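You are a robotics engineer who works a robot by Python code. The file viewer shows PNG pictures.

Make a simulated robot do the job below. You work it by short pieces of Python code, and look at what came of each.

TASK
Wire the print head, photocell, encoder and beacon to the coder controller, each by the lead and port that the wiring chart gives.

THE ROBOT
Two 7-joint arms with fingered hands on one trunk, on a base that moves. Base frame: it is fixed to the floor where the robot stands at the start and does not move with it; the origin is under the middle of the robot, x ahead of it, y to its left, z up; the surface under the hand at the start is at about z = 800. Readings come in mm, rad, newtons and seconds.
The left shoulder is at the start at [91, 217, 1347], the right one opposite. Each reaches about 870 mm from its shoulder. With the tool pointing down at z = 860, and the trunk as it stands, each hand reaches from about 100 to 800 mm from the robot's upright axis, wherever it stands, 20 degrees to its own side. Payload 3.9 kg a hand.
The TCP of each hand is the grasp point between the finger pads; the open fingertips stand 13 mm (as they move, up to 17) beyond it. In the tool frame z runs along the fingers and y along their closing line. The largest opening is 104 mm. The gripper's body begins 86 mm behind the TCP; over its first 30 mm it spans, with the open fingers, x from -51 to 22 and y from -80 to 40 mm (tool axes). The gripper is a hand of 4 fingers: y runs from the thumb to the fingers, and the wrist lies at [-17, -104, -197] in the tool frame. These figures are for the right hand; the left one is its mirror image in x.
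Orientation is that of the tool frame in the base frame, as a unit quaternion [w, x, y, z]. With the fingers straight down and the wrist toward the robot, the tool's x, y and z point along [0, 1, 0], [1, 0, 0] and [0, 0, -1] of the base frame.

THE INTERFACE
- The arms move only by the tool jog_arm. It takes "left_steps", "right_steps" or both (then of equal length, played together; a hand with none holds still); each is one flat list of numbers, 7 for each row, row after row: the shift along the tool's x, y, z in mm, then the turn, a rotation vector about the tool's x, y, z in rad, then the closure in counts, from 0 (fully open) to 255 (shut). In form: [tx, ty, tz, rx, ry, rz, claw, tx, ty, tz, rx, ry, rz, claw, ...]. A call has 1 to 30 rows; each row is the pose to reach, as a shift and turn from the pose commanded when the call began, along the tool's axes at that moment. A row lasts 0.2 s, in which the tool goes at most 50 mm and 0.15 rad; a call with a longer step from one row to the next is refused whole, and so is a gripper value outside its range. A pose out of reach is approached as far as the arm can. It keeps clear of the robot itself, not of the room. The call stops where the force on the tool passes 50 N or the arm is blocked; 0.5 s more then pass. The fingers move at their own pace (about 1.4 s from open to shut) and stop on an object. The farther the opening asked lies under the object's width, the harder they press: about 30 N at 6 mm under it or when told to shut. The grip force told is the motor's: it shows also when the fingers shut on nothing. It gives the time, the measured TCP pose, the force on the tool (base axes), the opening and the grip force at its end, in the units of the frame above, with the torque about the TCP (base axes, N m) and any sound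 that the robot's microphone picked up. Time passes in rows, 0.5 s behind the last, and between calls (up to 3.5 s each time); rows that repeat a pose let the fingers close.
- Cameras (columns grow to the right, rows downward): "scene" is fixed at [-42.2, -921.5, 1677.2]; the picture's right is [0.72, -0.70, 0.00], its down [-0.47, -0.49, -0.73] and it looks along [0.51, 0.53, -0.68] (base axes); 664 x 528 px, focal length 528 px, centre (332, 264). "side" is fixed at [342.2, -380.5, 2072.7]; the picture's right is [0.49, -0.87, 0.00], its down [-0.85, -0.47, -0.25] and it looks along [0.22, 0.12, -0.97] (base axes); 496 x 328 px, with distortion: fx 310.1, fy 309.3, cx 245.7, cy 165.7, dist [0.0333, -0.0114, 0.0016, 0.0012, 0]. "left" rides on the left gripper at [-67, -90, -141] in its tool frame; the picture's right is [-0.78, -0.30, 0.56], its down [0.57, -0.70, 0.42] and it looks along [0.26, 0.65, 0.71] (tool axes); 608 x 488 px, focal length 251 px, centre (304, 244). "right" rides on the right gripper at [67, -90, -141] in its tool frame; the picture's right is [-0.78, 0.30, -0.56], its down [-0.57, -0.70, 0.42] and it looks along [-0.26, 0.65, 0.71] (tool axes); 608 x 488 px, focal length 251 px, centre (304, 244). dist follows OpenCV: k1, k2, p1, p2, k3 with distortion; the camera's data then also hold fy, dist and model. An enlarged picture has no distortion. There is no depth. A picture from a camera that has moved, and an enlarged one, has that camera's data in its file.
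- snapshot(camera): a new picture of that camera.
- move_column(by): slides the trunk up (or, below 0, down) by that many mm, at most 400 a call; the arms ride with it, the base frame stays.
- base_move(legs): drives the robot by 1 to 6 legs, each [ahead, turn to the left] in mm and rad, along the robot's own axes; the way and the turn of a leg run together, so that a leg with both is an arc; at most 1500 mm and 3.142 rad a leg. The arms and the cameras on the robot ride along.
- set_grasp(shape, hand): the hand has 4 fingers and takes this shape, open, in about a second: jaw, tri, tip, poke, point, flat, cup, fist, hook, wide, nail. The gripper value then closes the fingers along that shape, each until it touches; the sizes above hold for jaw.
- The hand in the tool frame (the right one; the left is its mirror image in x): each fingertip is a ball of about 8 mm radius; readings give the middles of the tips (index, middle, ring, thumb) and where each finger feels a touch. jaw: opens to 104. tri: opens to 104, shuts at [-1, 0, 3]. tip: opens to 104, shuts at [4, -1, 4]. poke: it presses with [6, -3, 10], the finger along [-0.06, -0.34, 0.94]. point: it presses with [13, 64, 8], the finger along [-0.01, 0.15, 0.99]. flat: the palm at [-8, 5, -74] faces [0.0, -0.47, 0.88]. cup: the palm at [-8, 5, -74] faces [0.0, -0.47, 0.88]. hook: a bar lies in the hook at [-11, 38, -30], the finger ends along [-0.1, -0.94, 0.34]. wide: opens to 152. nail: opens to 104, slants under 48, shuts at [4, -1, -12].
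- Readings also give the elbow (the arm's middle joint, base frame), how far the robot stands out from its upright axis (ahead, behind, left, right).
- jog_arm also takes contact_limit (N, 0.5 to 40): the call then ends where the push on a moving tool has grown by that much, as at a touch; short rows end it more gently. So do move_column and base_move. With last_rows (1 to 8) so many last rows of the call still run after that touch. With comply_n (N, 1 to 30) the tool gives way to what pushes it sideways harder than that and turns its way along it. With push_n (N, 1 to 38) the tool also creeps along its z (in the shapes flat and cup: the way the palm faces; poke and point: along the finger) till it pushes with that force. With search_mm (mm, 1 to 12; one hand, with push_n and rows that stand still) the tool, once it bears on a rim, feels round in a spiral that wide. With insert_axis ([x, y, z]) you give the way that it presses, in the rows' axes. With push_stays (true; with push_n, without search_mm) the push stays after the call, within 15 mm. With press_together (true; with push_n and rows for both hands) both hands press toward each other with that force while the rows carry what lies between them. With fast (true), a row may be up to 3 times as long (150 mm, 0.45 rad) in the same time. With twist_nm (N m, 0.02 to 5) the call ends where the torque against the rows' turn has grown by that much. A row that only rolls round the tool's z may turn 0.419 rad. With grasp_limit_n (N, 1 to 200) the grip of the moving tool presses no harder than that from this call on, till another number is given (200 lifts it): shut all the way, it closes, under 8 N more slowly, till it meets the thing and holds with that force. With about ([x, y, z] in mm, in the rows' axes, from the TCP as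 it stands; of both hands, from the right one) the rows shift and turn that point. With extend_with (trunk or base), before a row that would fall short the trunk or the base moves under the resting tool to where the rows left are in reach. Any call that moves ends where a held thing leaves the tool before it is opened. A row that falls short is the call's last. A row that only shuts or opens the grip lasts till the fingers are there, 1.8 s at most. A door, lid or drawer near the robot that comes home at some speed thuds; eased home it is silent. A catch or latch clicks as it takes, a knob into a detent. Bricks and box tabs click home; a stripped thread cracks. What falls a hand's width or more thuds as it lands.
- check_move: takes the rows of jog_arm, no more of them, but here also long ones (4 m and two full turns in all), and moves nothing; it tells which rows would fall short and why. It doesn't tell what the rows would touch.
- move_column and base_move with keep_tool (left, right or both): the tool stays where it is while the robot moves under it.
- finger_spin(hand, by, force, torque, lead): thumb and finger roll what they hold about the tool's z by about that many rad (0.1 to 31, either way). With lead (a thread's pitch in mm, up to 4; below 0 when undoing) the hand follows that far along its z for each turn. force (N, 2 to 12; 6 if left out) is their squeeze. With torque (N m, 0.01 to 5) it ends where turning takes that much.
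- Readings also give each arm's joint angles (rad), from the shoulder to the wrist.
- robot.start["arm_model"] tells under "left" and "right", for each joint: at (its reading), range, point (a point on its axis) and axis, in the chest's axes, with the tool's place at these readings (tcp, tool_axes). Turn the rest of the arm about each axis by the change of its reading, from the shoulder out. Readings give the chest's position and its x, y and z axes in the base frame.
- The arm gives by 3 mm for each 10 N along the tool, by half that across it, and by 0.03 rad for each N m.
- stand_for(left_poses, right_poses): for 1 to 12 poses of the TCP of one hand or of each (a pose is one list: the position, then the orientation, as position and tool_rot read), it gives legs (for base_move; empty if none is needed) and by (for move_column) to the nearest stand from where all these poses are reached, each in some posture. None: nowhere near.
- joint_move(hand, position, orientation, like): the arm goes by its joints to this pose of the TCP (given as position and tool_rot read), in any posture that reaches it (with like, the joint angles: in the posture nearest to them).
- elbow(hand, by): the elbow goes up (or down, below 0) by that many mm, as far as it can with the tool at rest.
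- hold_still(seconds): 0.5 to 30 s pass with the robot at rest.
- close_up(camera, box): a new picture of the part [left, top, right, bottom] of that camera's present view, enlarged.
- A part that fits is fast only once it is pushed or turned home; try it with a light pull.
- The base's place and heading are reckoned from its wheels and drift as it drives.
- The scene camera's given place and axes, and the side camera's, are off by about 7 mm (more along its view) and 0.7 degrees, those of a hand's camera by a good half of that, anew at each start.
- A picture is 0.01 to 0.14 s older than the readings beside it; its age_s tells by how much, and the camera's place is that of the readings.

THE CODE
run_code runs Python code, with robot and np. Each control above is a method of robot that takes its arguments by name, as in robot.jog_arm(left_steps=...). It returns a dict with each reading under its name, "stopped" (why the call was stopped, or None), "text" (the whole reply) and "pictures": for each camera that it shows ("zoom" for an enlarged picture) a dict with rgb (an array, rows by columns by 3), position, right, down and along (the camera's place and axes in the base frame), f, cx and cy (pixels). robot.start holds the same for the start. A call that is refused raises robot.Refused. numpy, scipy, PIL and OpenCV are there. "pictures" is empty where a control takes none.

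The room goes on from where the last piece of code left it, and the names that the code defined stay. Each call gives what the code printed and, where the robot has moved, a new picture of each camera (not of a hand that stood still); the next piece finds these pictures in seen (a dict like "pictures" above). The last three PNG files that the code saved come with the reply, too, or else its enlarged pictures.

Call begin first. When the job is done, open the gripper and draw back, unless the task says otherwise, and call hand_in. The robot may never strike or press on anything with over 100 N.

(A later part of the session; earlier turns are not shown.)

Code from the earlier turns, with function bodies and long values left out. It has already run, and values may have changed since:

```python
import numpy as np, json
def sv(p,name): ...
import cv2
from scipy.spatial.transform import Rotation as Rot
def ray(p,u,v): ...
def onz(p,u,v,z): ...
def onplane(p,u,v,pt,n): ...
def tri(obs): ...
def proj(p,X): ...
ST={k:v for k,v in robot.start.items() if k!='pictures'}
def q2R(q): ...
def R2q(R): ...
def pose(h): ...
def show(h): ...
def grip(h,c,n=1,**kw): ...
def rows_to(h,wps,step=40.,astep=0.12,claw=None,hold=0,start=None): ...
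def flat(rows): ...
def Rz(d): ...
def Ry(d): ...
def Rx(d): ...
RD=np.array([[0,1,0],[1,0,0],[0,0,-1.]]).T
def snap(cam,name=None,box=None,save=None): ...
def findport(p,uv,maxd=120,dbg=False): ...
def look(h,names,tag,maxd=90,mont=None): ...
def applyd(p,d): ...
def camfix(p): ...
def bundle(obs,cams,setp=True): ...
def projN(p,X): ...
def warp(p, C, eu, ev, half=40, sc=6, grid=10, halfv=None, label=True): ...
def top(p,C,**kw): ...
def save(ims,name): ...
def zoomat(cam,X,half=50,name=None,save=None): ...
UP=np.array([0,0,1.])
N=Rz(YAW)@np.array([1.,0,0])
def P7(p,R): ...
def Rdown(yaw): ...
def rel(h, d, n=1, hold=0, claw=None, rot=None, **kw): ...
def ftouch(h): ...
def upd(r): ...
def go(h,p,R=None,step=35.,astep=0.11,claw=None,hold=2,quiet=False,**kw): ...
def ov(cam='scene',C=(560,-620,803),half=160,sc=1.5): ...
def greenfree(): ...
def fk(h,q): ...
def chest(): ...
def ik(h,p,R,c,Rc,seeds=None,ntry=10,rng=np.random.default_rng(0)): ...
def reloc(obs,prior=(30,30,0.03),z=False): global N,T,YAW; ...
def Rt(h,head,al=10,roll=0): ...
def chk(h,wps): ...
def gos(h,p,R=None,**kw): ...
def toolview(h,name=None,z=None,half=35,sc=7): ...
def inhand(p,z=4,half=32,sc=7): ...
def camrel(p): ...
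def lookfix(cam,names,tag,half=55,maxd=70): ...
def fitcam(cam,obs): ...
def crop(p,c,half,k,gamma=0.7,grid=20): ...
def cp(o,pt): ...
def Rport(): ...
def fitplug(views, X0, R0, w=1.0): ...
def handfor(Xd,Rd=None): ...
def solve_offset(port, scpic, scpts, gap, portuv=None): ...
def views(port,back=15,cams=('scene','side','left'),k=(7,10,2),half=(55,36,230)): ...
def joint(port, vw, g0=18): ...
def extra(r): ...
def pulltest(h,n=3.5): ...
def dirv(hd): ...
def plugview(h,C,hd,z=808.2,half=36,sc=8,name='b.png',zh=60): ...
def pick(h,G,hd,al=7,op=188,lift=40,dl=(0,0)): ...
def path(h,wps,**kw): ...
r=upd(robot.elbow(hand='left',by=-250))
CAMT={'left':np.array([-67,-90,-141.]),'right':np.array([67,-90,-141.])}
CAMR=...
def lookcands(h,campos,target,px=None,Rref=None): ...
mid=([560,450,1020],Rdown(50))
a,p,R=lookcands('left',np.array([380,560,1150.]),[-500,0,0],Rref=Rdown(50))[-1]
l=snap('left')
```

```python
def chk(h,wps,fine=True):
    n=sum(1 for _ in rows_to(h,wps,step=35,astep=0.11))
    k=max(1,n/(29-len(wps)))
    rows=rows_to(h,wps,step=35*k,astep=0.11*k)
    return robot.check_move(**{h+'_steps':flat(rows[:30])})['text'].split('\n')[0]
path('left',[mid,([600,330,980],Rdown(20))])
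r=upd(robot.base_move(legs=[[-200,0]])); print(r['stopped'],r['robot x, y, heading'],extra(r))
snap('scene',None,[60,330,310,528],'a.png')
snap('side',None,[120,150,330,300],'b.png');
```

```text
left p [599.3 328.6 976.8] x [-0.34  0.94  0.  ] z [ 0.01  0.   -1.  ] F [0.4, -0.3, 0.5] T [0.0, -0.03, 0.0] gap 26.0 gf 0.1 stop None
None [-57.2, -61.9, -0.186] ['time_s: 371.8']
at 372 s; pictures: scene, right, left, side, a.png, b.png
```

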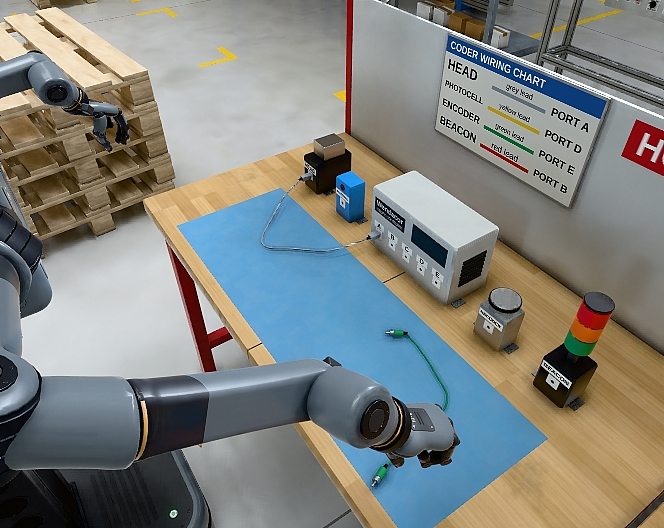

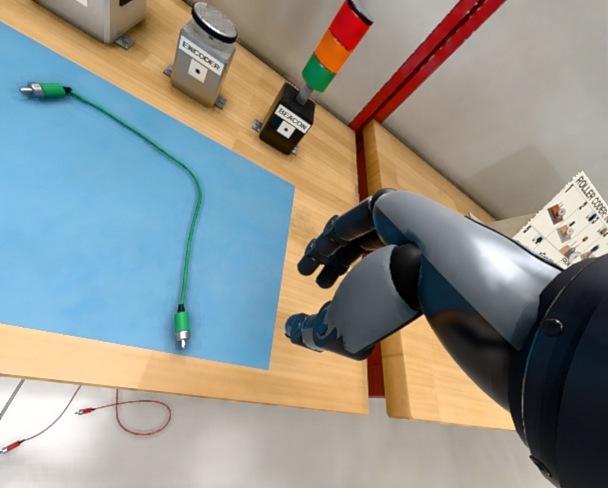

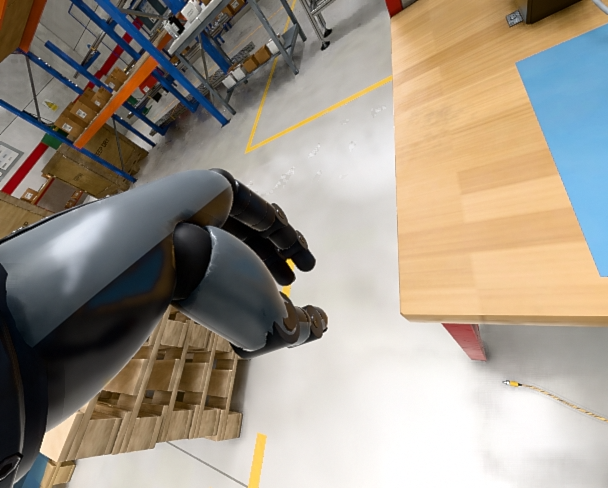

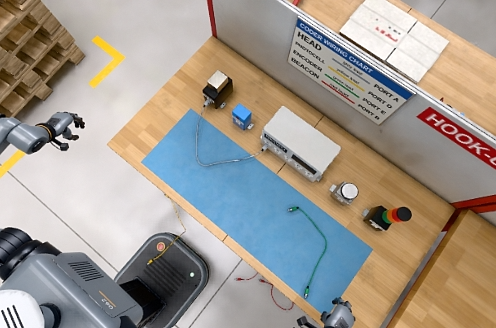

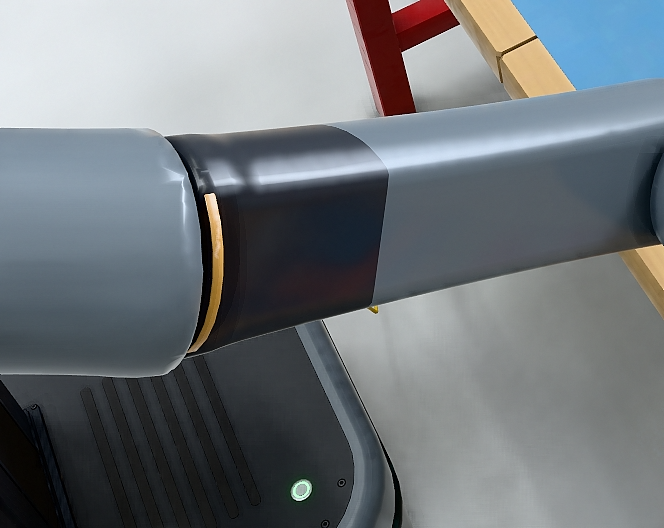

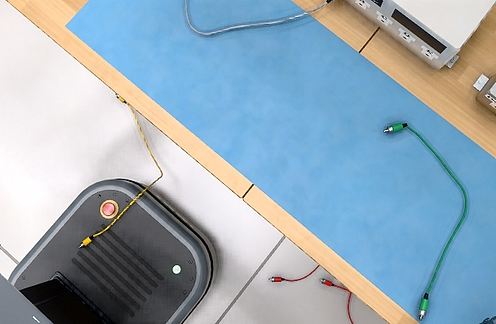

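```python
r=upd(robot.base_move(legs=[[-150,0]])); print(r['stopped'],r['robot x, y, heading'],extra(r))
snap('side',None,[90,150,300,320],'a.png');
r=upd(robot.base_move(legs=[[-150,0]])); print(r['stopped'],r['robot x, y, heading'],extra(r))
snap('side',None,[90,150,300,320],'b.png');
```

```text
None [-206.4, -35.1, -0.186] ['time_s: 373.7']
None [-345.9, -6.1, -0.183] ['time_s: 375.5']
at 376 s; pictures: scene, right, left, side, a.png, b.png
```

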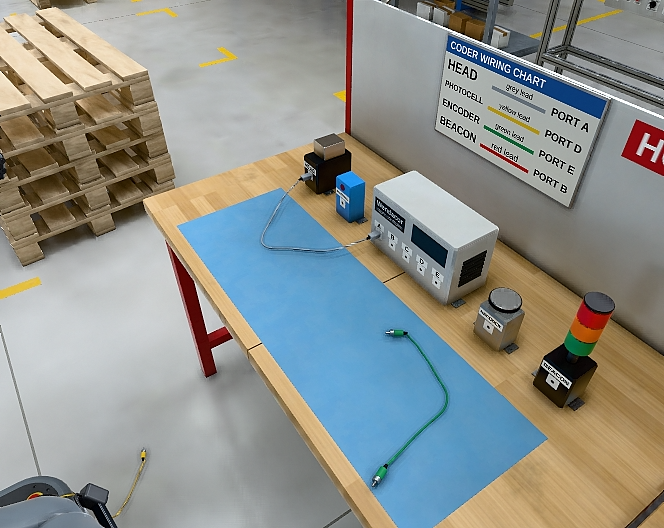

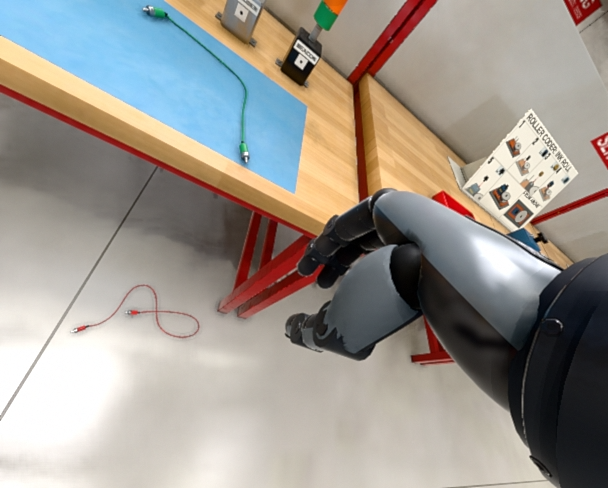

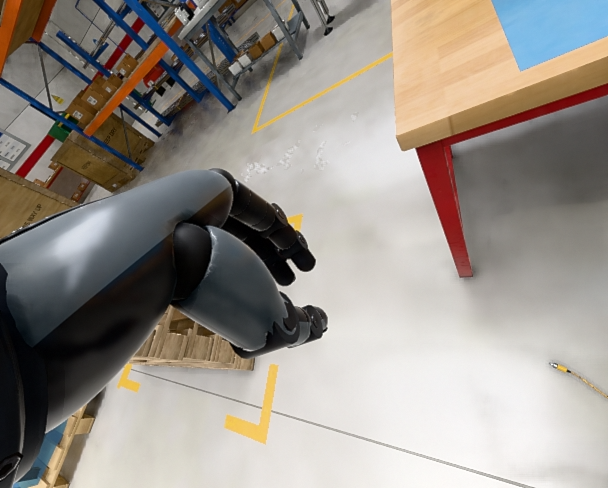

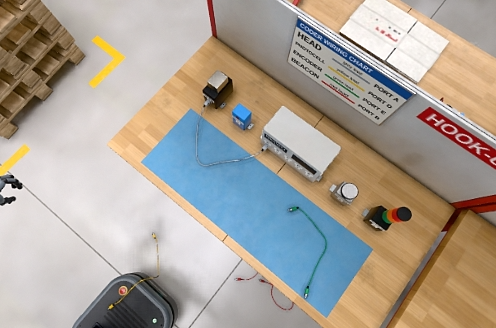

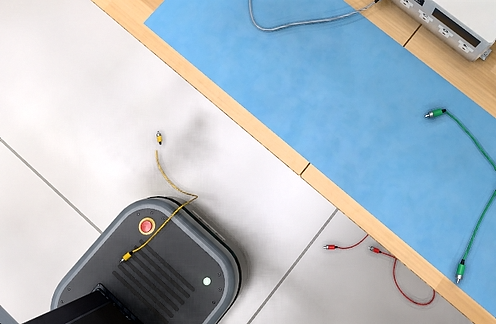

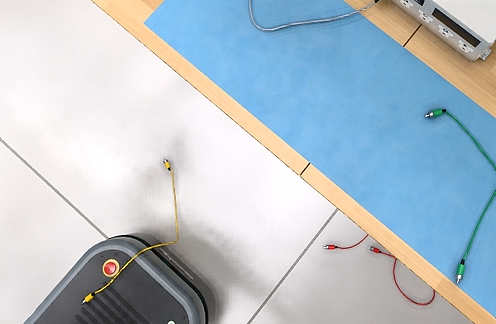

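```python
def basep():
    x,y,th=ST['robot x, y, heading'];return np.array([x,y,0.]),np.degrees(th)
def loc(p):
    b,th=basep();return b+Rz(th)@np.array(p,float)
def toloc(p):
    b,th=basep();return Rz(-th)@(np.array(p,float)-b)
s=snap('side');Y1=onz(s,155,237,7);print(Y1,toloc(Y1),toloc(pose('right')[0]),toloc(pose('left')[0]))
th=basep()[1]
path('right',[(loc([500,-300,900]),Rdown(th-10))])
print(ST['right_elbow'],ST['right_joint angles'])
r=upd(robot.base_move(legs=[[0,0.5]])); print(r['stopped'],r['robot x, y, heading'],extra(r))
snap('side',None,[90,170,260,328],'a.png');
```

```text
[104.96 159.15   7.  ] [413.26 244.54   7.  ] [ 476.01 -593.28  959.8 ] [383.53 497.71 975.3 ]
right p [  86.3 -392.2  902.7] x [ 0.35  0.94 -0.  ] z [ 0. -0. -1.] F [-0.4, -0.8, 0.5] T [0.02, 0.0, 0.03] gap 28.7 gf 0.0 stop None
[-258.0, -520.5, 1300.8] [1.426, 1.628, -2.124, 2.276, 0.319, -0.77, 1.817]
None [-346.5, -6.9, 0.319] ['time_s: 384.3']
at 384 s; pictures: scene, right, left, side, a.png
```

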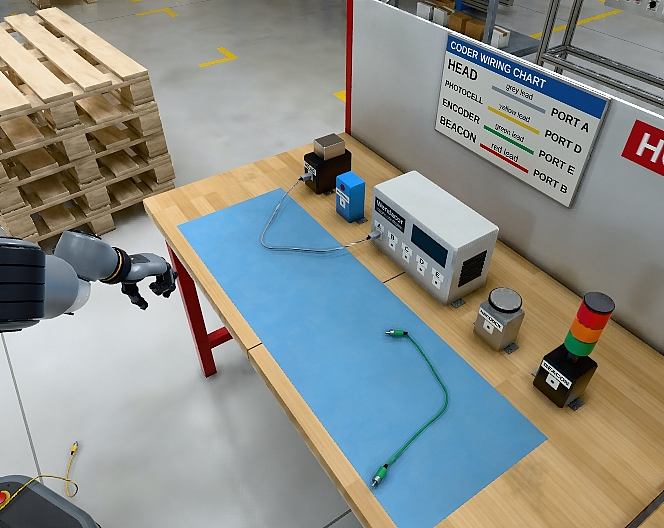

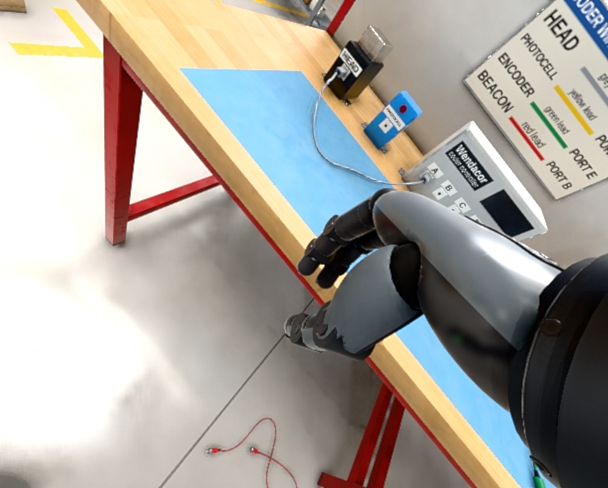

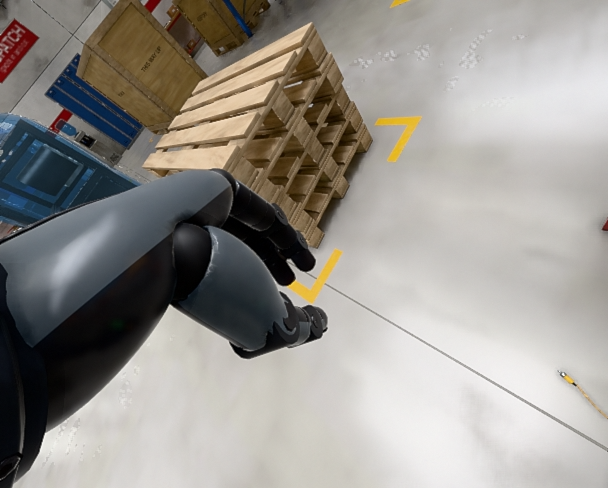

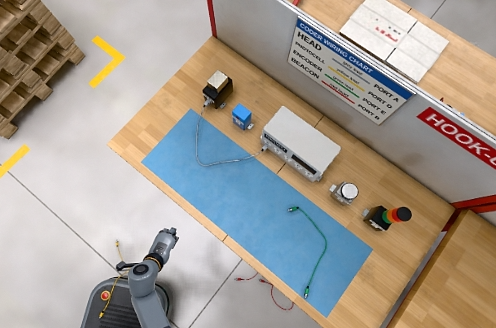

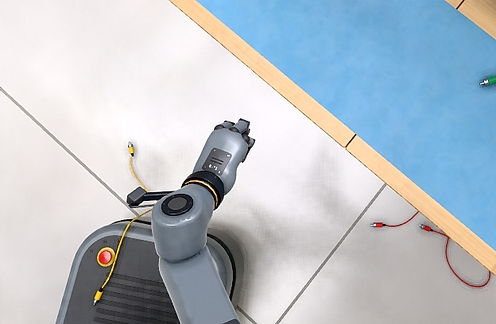

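```python
def ycent(cam,X,half=41,z=7,col='y',k=None):
    p=zoomat(cam,X,half);im=p['rgb'].astype(int)
    if col=='y': m=(im[...,0]>im[...,2]+50)&(im[...,1]>im[...,2]+35)
    elif col=='r': m=(im[...,0]>im[...,1]+50)&(im[...,0]>im[...,2]+50)
    else: m=(im[...,1]>im[...,0]+40)&(im[...,1]>im[...,2]+15)
    q=camfix(p);k=k or max(3,int(8*q['f']/np.linalg.norm(q['position']-X)))
    m=cv2.morphologyEx(m.astype(np.uint8),cv2.MORPH_OPEN,cv2.getStructuringElement(cv2.MORPH_ELLIPSE,(k,k)))
    n,lab,st,ce=cv2.connectedComponentsWithStats(m)
    if n<2: return None,p
    pr=proj(q,X);i=1+np.argmin(np.linalg.norm(ce[1:]-pr,axis=1))
    return onz(q,ce[i][0]+.5,ce[i][1]+.5,z),p
s=snap('side');Y1=onz(s,118,243,7)
for i in range(3):
    X,p=ycent('scene',Y1,55);print(ST['time_s'],X,toloc(X)); upd(robot.hold_still(seconds=1.5))
save([top(p,X,half=150,sc=2.5,grid=50)],'a.png')
snap('scene',None,[0,410,140,528],'b.png');
```

```text
384.3 [ 21.22 130.43   7.  ] [392.24  15.08   7.  ]
390.0 [-24.98 326.74   7.  ] [409.93 215.98   7.  ]
391.8 [-162.53  319.76    7.  ] [277.14 252.49   7.  ]
at 394 s; pictures: scene, side, a.png, b.png
```

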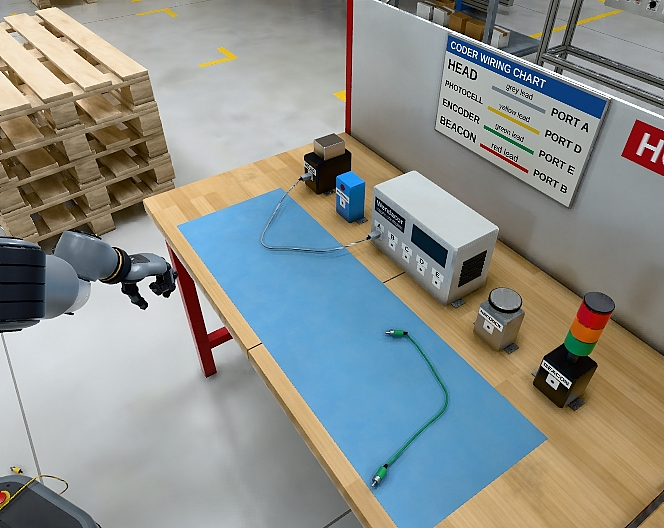

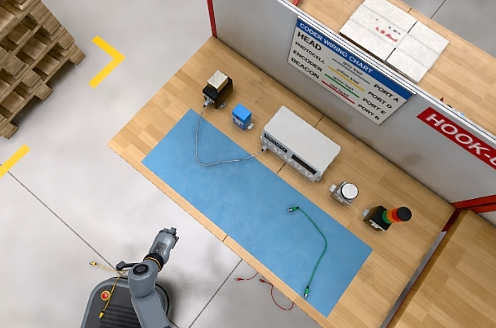

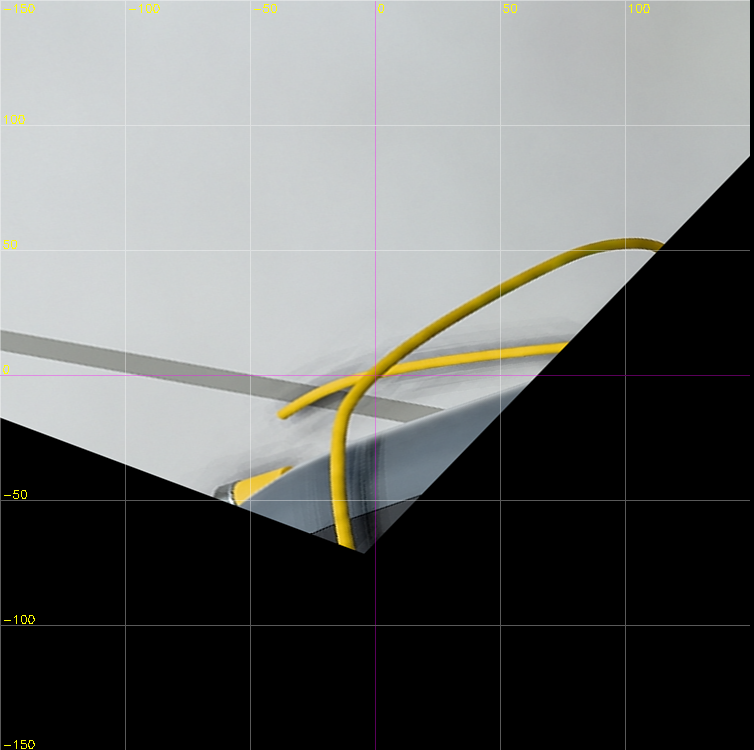

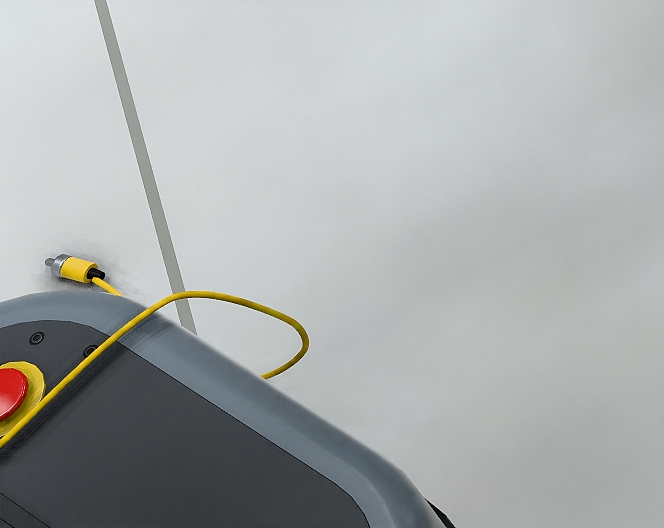

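```python
ims=[]
for i in range(6):
    upd(robot.hold_still(seconds=3))
    p=snap('side',None,[55,215,175,328]); ims.append(p['rgb'][:,70:-70])
save([np.vstack([ims[i],ims[i+3]]) for i in range(3)],'a.png')
```

```text
at 416 s; pictures: scene, side, a.png
```

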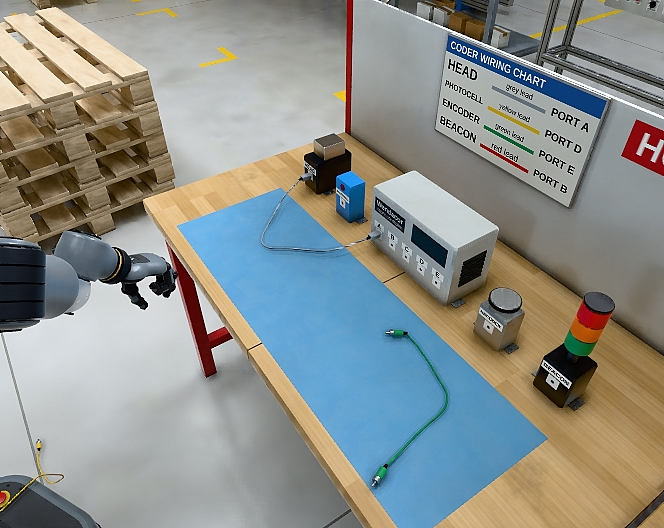

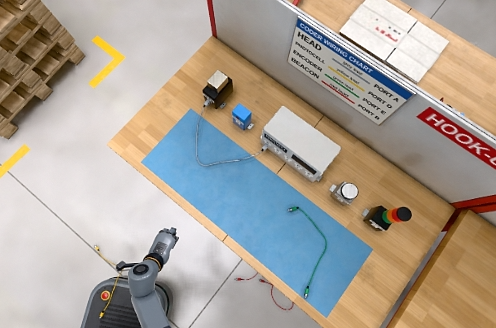

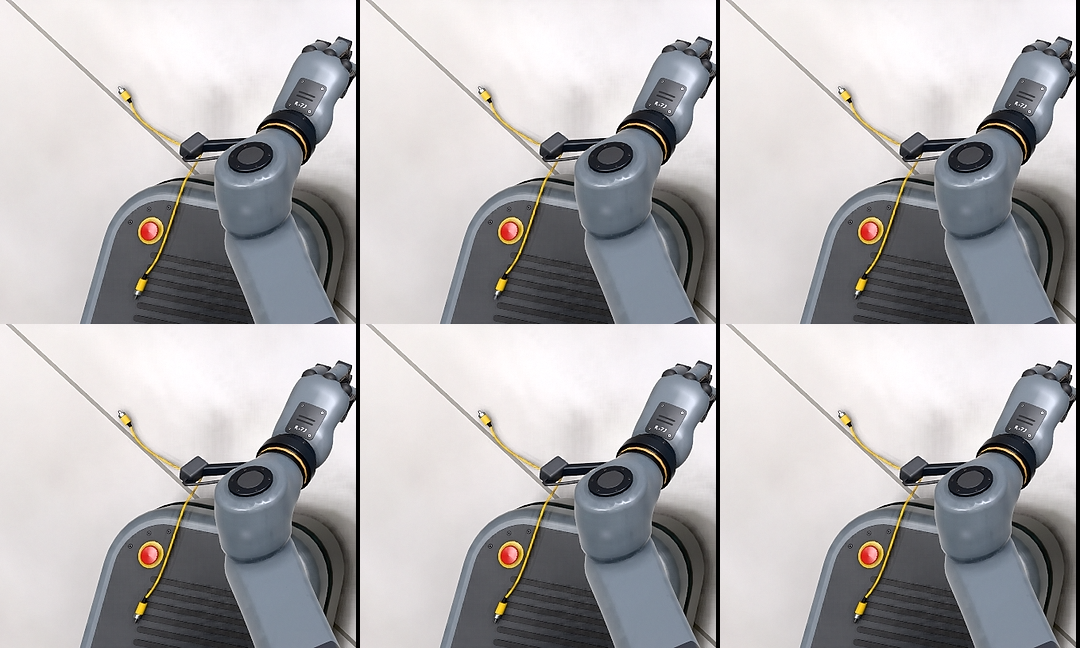

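```python
th=basep()[1]
path('right',[(loc([490,-180,930]),Rdown(th))])
print('N of right hand',pose('right')[0]@N,ST['right_elbow'],ST['left_elbow'])
r=upd(robot.move_column(by=-330)); print(r['stopped'],r['chest position'])
r=upd(robot.move_column(by=-300)); print(r['stopped'],r['chest position'],r['trunk travel left (down, up)'],r['left_position'],r['right_position'])
s=snap('scene');X,p=ycent('scene',onz(camfix(s),39,446,7),55);print(X,toloc(X))
```

```text
right p [175.5 -24.3 929.6] x [-0.32  0.95 -0.01] z [-0.   -0.01 -1.  ] F [0.2, -0.2, 0.5] T [0.01, 0.03, 0.0] gap 28.7 gf 0.0 stop None
N of right hand 177.0544774144458 [26.7, -370.4, 1299.3] [-555.6, 424.4, 1165.5]
None [-345.8, -6.0, 901.5]
None [-345.3, -6.3, 601.4] [-52.0, 888.0] [-142.1, 586.6, 347.9] [176.0, -23.7, 300.2]
[-133.45  441.31    7.  ] [342.86 358.79   7.  ]
at 426 s; pictures: scene, right, left, side, 732_zoom.png
```

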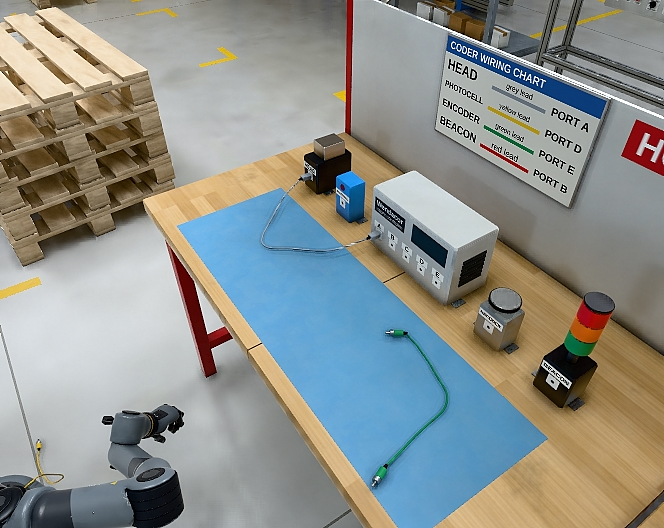

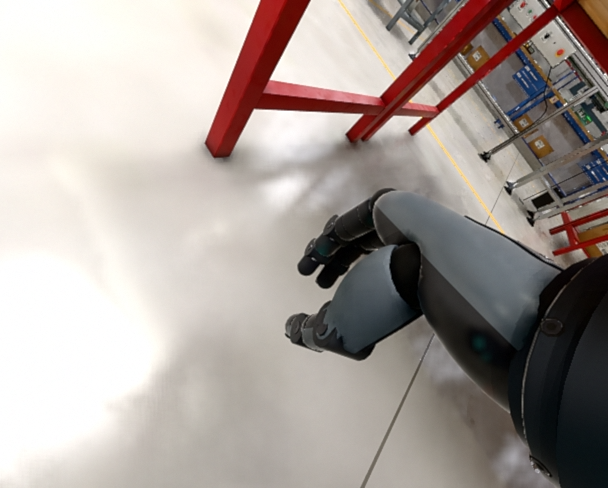

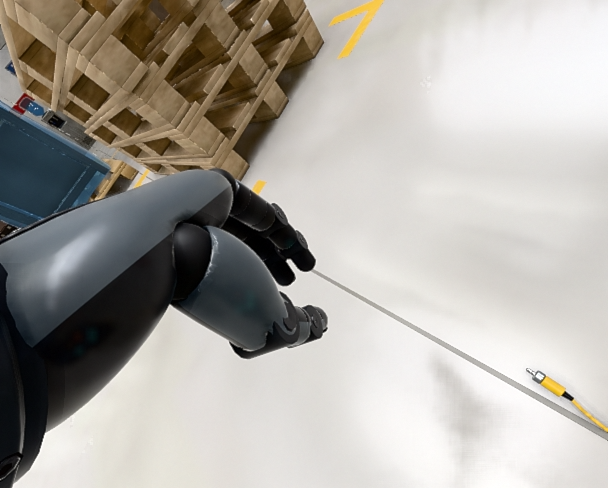

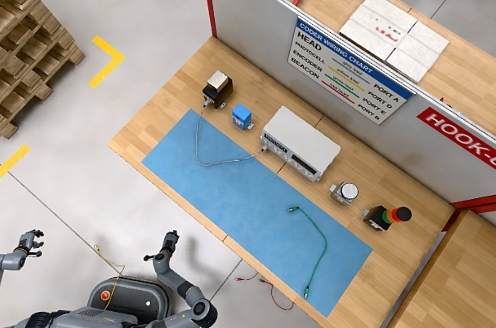

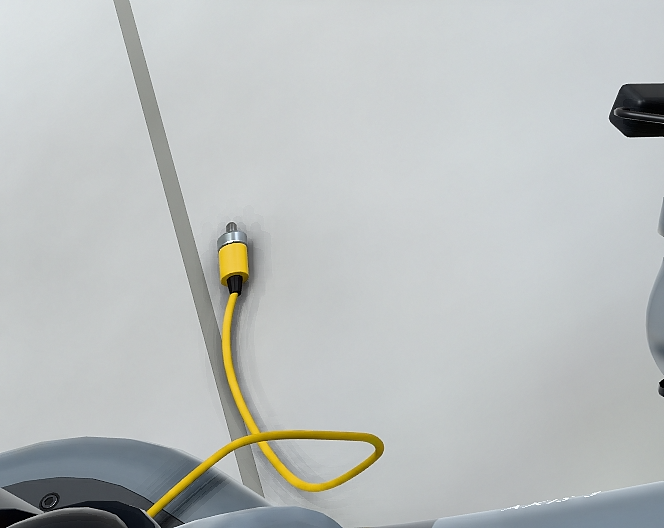

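```python
l=snap('left');X,p=ycent('left',onz(camfix(l),552,386,7),50);print(X,toloc(X))
save([warp(p,X,dirv(85),dirv(175),half=40,sc=7,grid=5,halfv=26)],'a.png')
th=basep()[1]
for hd in(85,):
    w=[(np.r_[X[:2],250]+loc([60,60,0])-loc([0,0,0]),Rt('left',hd-70,0)),(np.r_[X[:2],110],Rt('left',hd,4)),(np.r_[X[:2],14],Rt('left',hd,4))]
    print(hd,chk('left',w))
    c_,Rc=chest()
    def ik2(h,p,R,ntry=14):
        c0,Rc=chest(); return ik(h,np.array(p)+[0,0,1000],R,c0+[0,0,1000],Rc,seeds=[np.array(ST[h+'_joint angles'])],ntry=ntry)
    for o in ik2('left',*w[-1])[:5]: print('   ',o[1],round(o[2],2),toloc(o[3]-[0,0,1000]))
print(ST['left_joint angles'])
```

```text
[-119.19  433.16    7.  ] [353.85 346.57   7.  ]
85 every row is in reach
    [ 0.75  0.9  -1.58  1.15 -1.74  1.36  0.11] 0.64 [259.46 409.6  469.61]
    [ 0.63  0.9  -1.36  1.15 -1.89  1.46  0.09] 0.55 [238.54 414.08 451.81]
    [ 0.48  0.86 -1.1   1.17 -2.08  1.56  0.05] 0.44 [213.24 413.79 429.45]
    [ 1.01  0.89 -2.01  1.55  1.56 -1.17 -2.63] 0.37 [299.24 394.55 511.55]
    [ 1.01  0.89 -2.01  1.55  1.56 -1.17 -2.63] 0.37 [299.24 394.55 511.55]
[-0.81, 1.11, 0.768, 2.077, -2.117, 1.094, -2.597]
at 426 s; pictures: scene, side, a.png
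```

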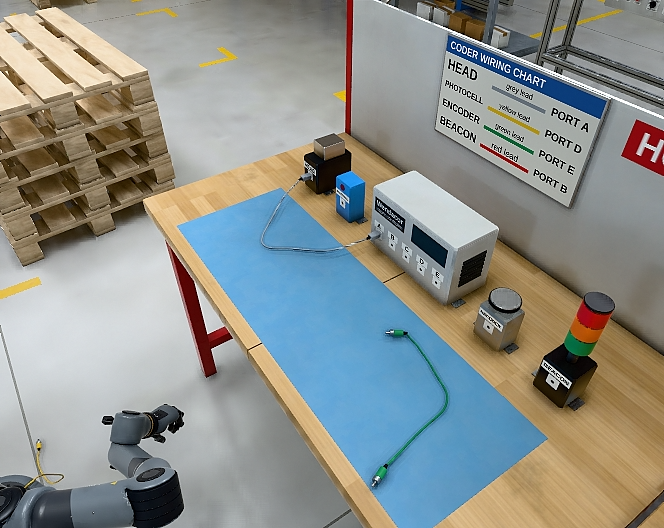

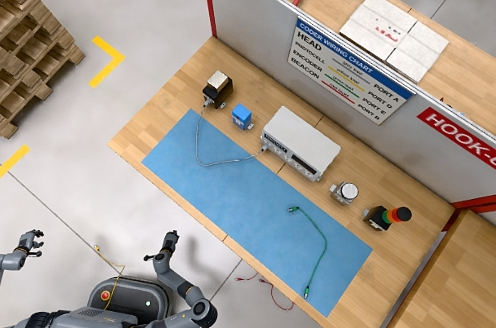

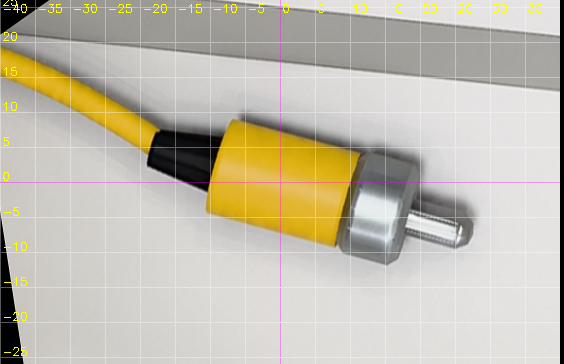

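```python
hd=71; Y=X.copy()
path('left',[(np.r_[X[:2],250]+loc([60,60,0])-loc([0,0,0]),Rt('left',hd-70,0)),(np.r_[X[:2],95]-dirv(hd)*35+dirv(hd+90)*22,Rt('left',hd,4))])
print(toloc(ST['left_elbow']),ST['left_joint angles'])
plugview('left',Y,hd,z=7.3);
```

```text
left p [-153.6  404.1   96.1] x [-0.32 -0.94 -0.07] z [ 0.02  0.06 -1.  ] F [0.4, 0.6, 1.0] T [-0.01, -0.01, -0.02] gap 26.0 gf 0.1 stop None
[152.72 453.48 440.  ] [0.243, 1.023, -0.819, 1.707, -2.283, 1.827, 0.007]
at 430 s; pictures: scene, left, side, b.png
```

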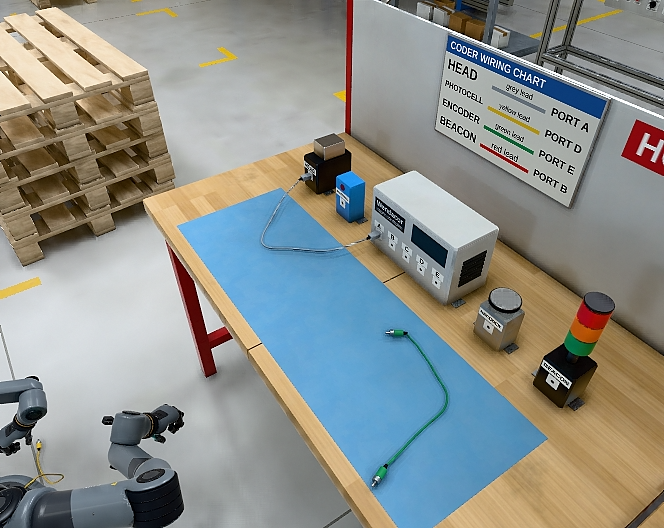

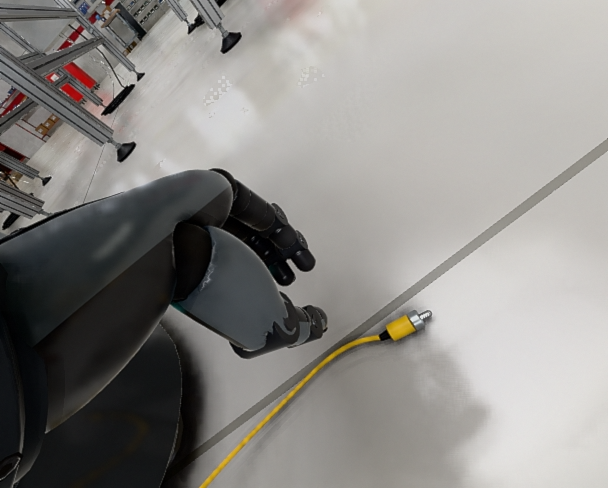

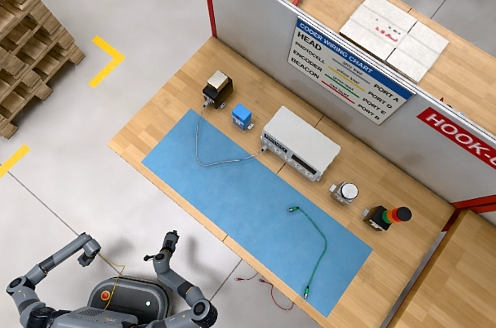

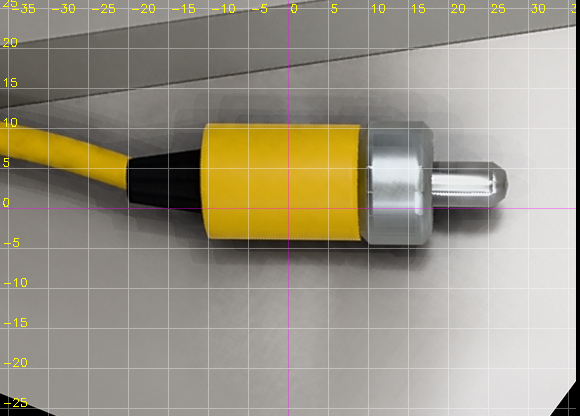

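```python
hd=70.5; G=Y+dirv(71)*(-0.2)+dirv(161)*2.8; G[2]=0
gos('left',G+[0,0,42],Rt('left',hd,4),step=15,hold=4,claw=185)
p,R=pose('left'); print(p-G); plugview('left',p,hd,z=7.3);
```

```text
left p [-121.3  435.8   43.3] x [-0.34 -0.94 -0.07] z [ 0.02  0.07 -1.  ] F [0.7, -0.2, 0.3] T [0.0, 0.02, 0.01] gap 27.8 gf 0.1 stop None
[ 0.6   1.92 43.3 ]
at 432 s; pictures: scene, left, side, b.png
```

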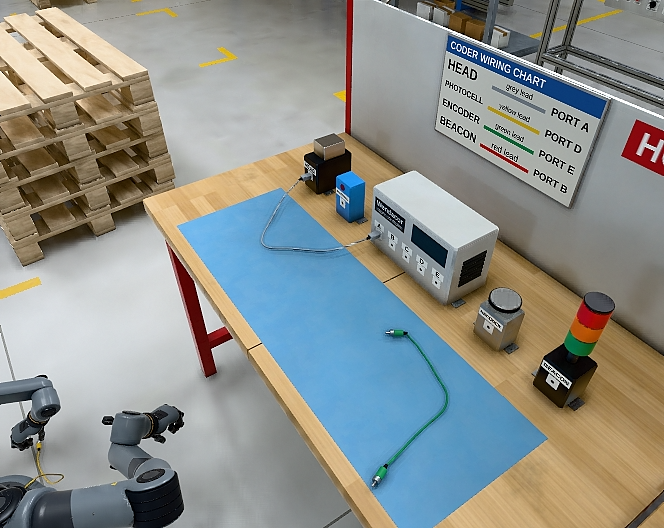

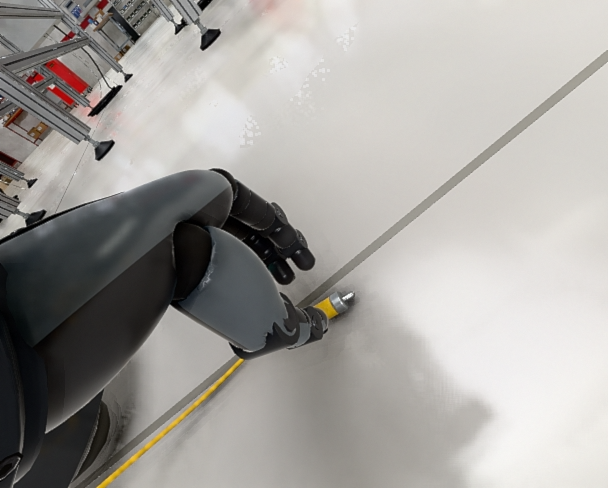

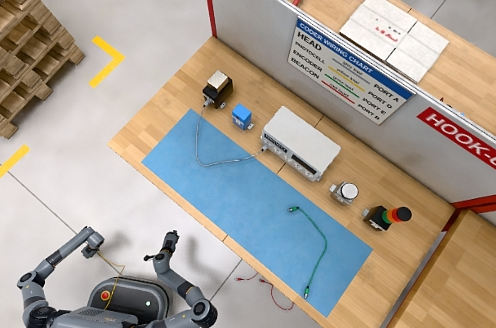

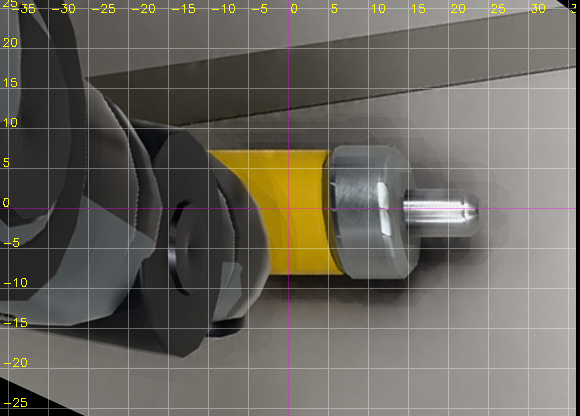

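```python
rel('left',-dirv(hd)*3.2-dirv(hd+90)*0.4+UP*-20,4,hold=1)
rel('left',[0,0,-20],20,contact_limit=2.0)
z0=pose('left')[0][2]
if z0>19: raise RuntimeError('high')
rel('left',[0,0,-0.8],1)
r=grip('left',255,2,grasp_limit_n=12); show('left'); print(r['left_fingertips'],ftouch('left'))
rel('left',[0,0,30],8,hold=3); print(ST['left_fingertips'])
p,R=pose('left');zoomat('left',p+R@np.array([-14,0,7]),45,'inh','a.png');
```

```text
left p [-122.8  432.5   23. ] x [-0.34 -0.94 -0.07] z [ 0.02  0.07 -1.  ] F [0.5, -0.6, -0.1] T [-0.04, 0.05, 0.01] gap 27.8 gf 0.1 stop None
left p [-122.7  432.    13.2] x [-0.34 -0.94 -0.07] z [ 0.02  0.07 -1.  ] F [0.7, -0.4, 1.7] T [-0.01, 0.01, 0.01] gap 28.1 gf 0.0 stop stopped in row 12 (left hand): the force on the tool changed by as much as was asked; the commanded pose now lies on the row's line, as far along as the tool got
    left_touch: [-, [16.4, 19.4, 12.3], -, -]
left p [-122.3  431.8   13.2] x [-0.34 -0.94 -0.07] z [ 0.02  0.07 -1.  ] F [-0.2, 0.6, 4.7] T [0.0, 0.09, -0.03] gap 28.1 gf 0.1 stop None
    left_touch: [-, [16.5, 20.3, 12.9], -, -]
left p [-123.9  434.    12.8] x [-0.34 -0.94 -0.07] z [ 0.02  0.07 -1.  ] F [-3.7, 1.4, 5.0] T [-0.04, 0.1, -0.06] gap 9.2 gf 9.2 stop None
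[[-6.8, 9.9, 3.6], [11.5, 8.4, 4.4], [29.6, -6.8, -54.2], [-0.2, -20.1, 4.0]] [None, [15.8, 4.9, 11.8], None, [-0.5, -12.5, 5.1]]
left p [-122.2  433.1   42.1] x [-0.34 -0.94 -0.07] z [ 0.03  0.07 -1.  ] F [0.9, 0.1, 0.4] T [0.0, 0.04, 0.01] gap 6.1 gf 8.6 stop None
    left_mean force: [-0.34, 0.01, 0.21]
    left_touch: [[-8.8, 2.1, 5.4], [9.0, 3.0, 5.8], -, [-0.2, -10.6, 5.1]]
[[-7.2, 7.8, 5.0], [11.5, 8.4, 4.4], [30.2, -5.5, -64.0], [-0.1, -16.9, 2.9]]
at 441 s; pictures: scene, left, side, a.png
```

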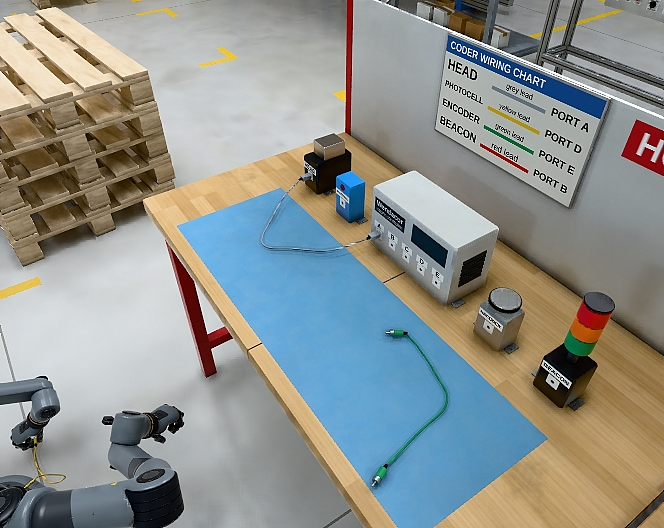

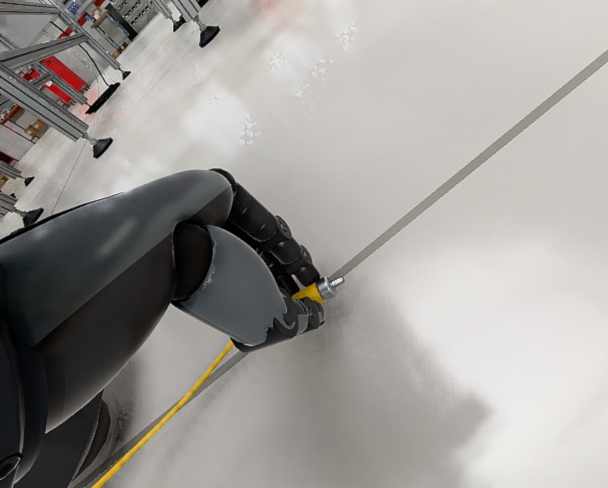

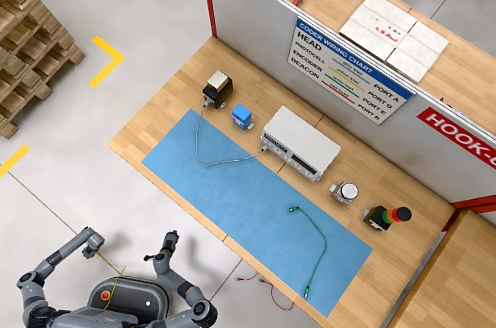

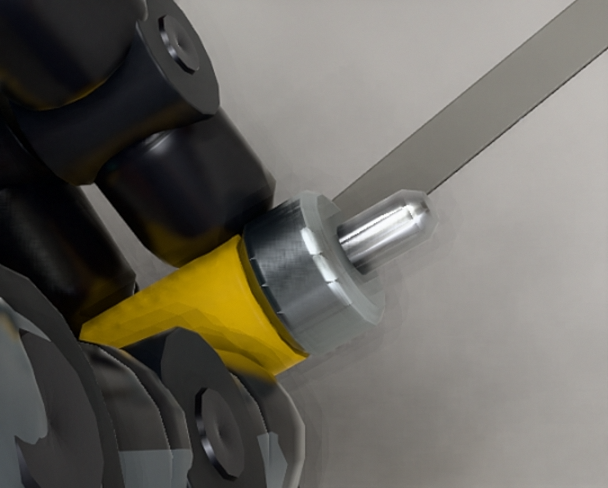

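```python
th=basep()[1]
path('right',[(loc([440,-400,330]),Rdown(th-20))])
path('left',[(loc([390,310,160]),Rt('left',th+20,4)),(loc([470,150,280]),Rt('left',th-30,4,10)),(loc([490,40,330]),Rt('left',th-60,4,10))],step=15,astep=0.07)
print(ftouch('left'))
snap('side',None,[55,195,205,328],'a.png')
r=upd(robot.move_column(by=300,contact_limit=4)); print(r['stopped'],r['chest position'],ftouch('left'))
snap('side',None,[55,195,205,328],'b.png');
```

```text
right p [ 197.  -248.6  330.1] x [0.03 1.   0.01] z [ 0.    0.01 -1.  ] F [-0.8, 0.8, 0.2] T [0.01, -0.02, -0.01] gap 28.7 gf 0.1 stop None
left p [108.5 186.1 329.7] x [-0.75  0.65 -0.07] z [-0.06 -0.17 -0.98] F [0.6, 0.6, -0.5] T [0.02, -0.02, -0.01] gap 6.9 gf 8.4 stop None
[[-8.2, 1.7, 4.9], [8.7, 2.1, 4.9], None, [0.4, -10.4, 4.0]]
None [-345.4, -7.5, 898.0] [[-7.3, 0.8, 4.7], [7.6, 2.9, 5.7], None, [-0.4, -11.6, 5.3]]
at 471 s; pictures: scene, right, left, side, a.png, b.png
```

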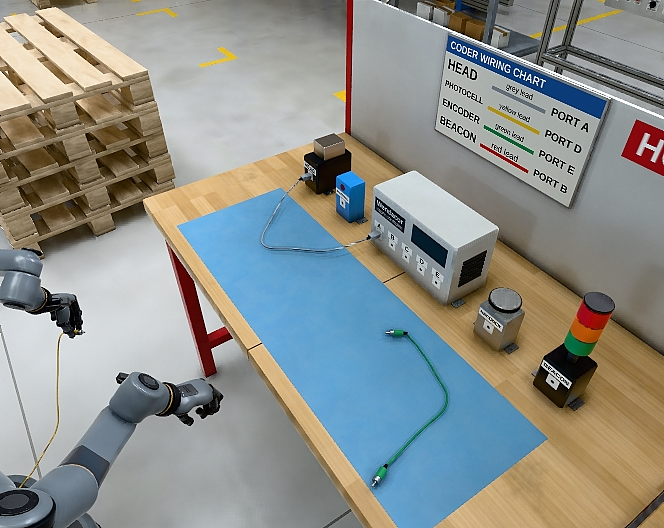

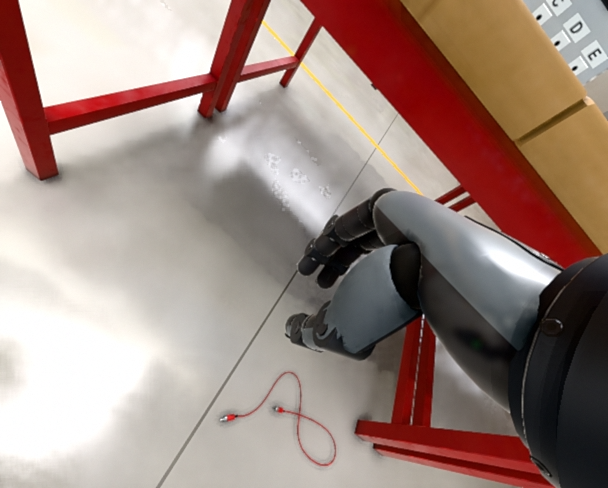

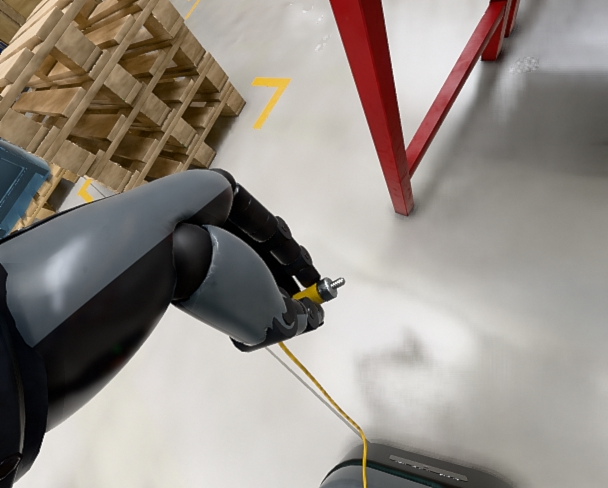

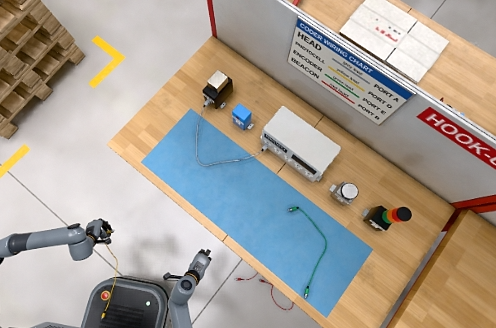

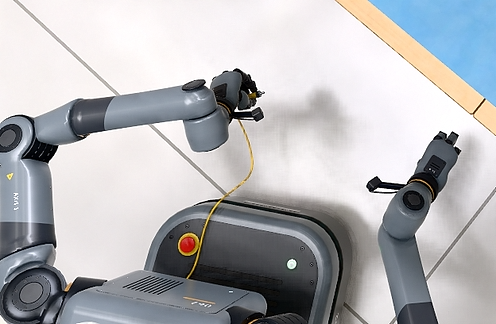

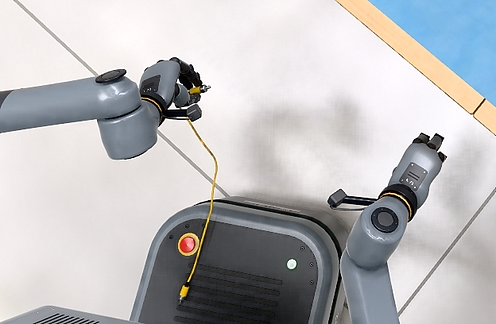

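```python
r=upd(robot.move_column(by=200,contact_limit=4)); print(r['stopped'],r['chest position'],ftouch('left'),extra(r))
snap('side',None,[55,175,225,328],'a.png')
r=upd(robot.move_column(by=300,contact_limit=4)); print(r['stopped'],r['chest position'],ftouch('left'),extra(r))
snap('scene',None,[0,150,250,450],'b.png');
```

```text
None [-345.5, -6.9, 1097.3] [[-7.3, 1.6, 5.2], [7.5, 3.1, 4.4], None, [-0.4, -10.7, 3.9]] ['time_s: 483.9']
None [-346.6, -6.4, 1396.7] [[-7.0, 2.5, 4.6], [7.7, 2.7, 5.1], None, [0.0, -11.1, 4.7]] ['time_s: 503.2']
at 503 s; pictures: scene, right, left, side, a.png, b.png
```

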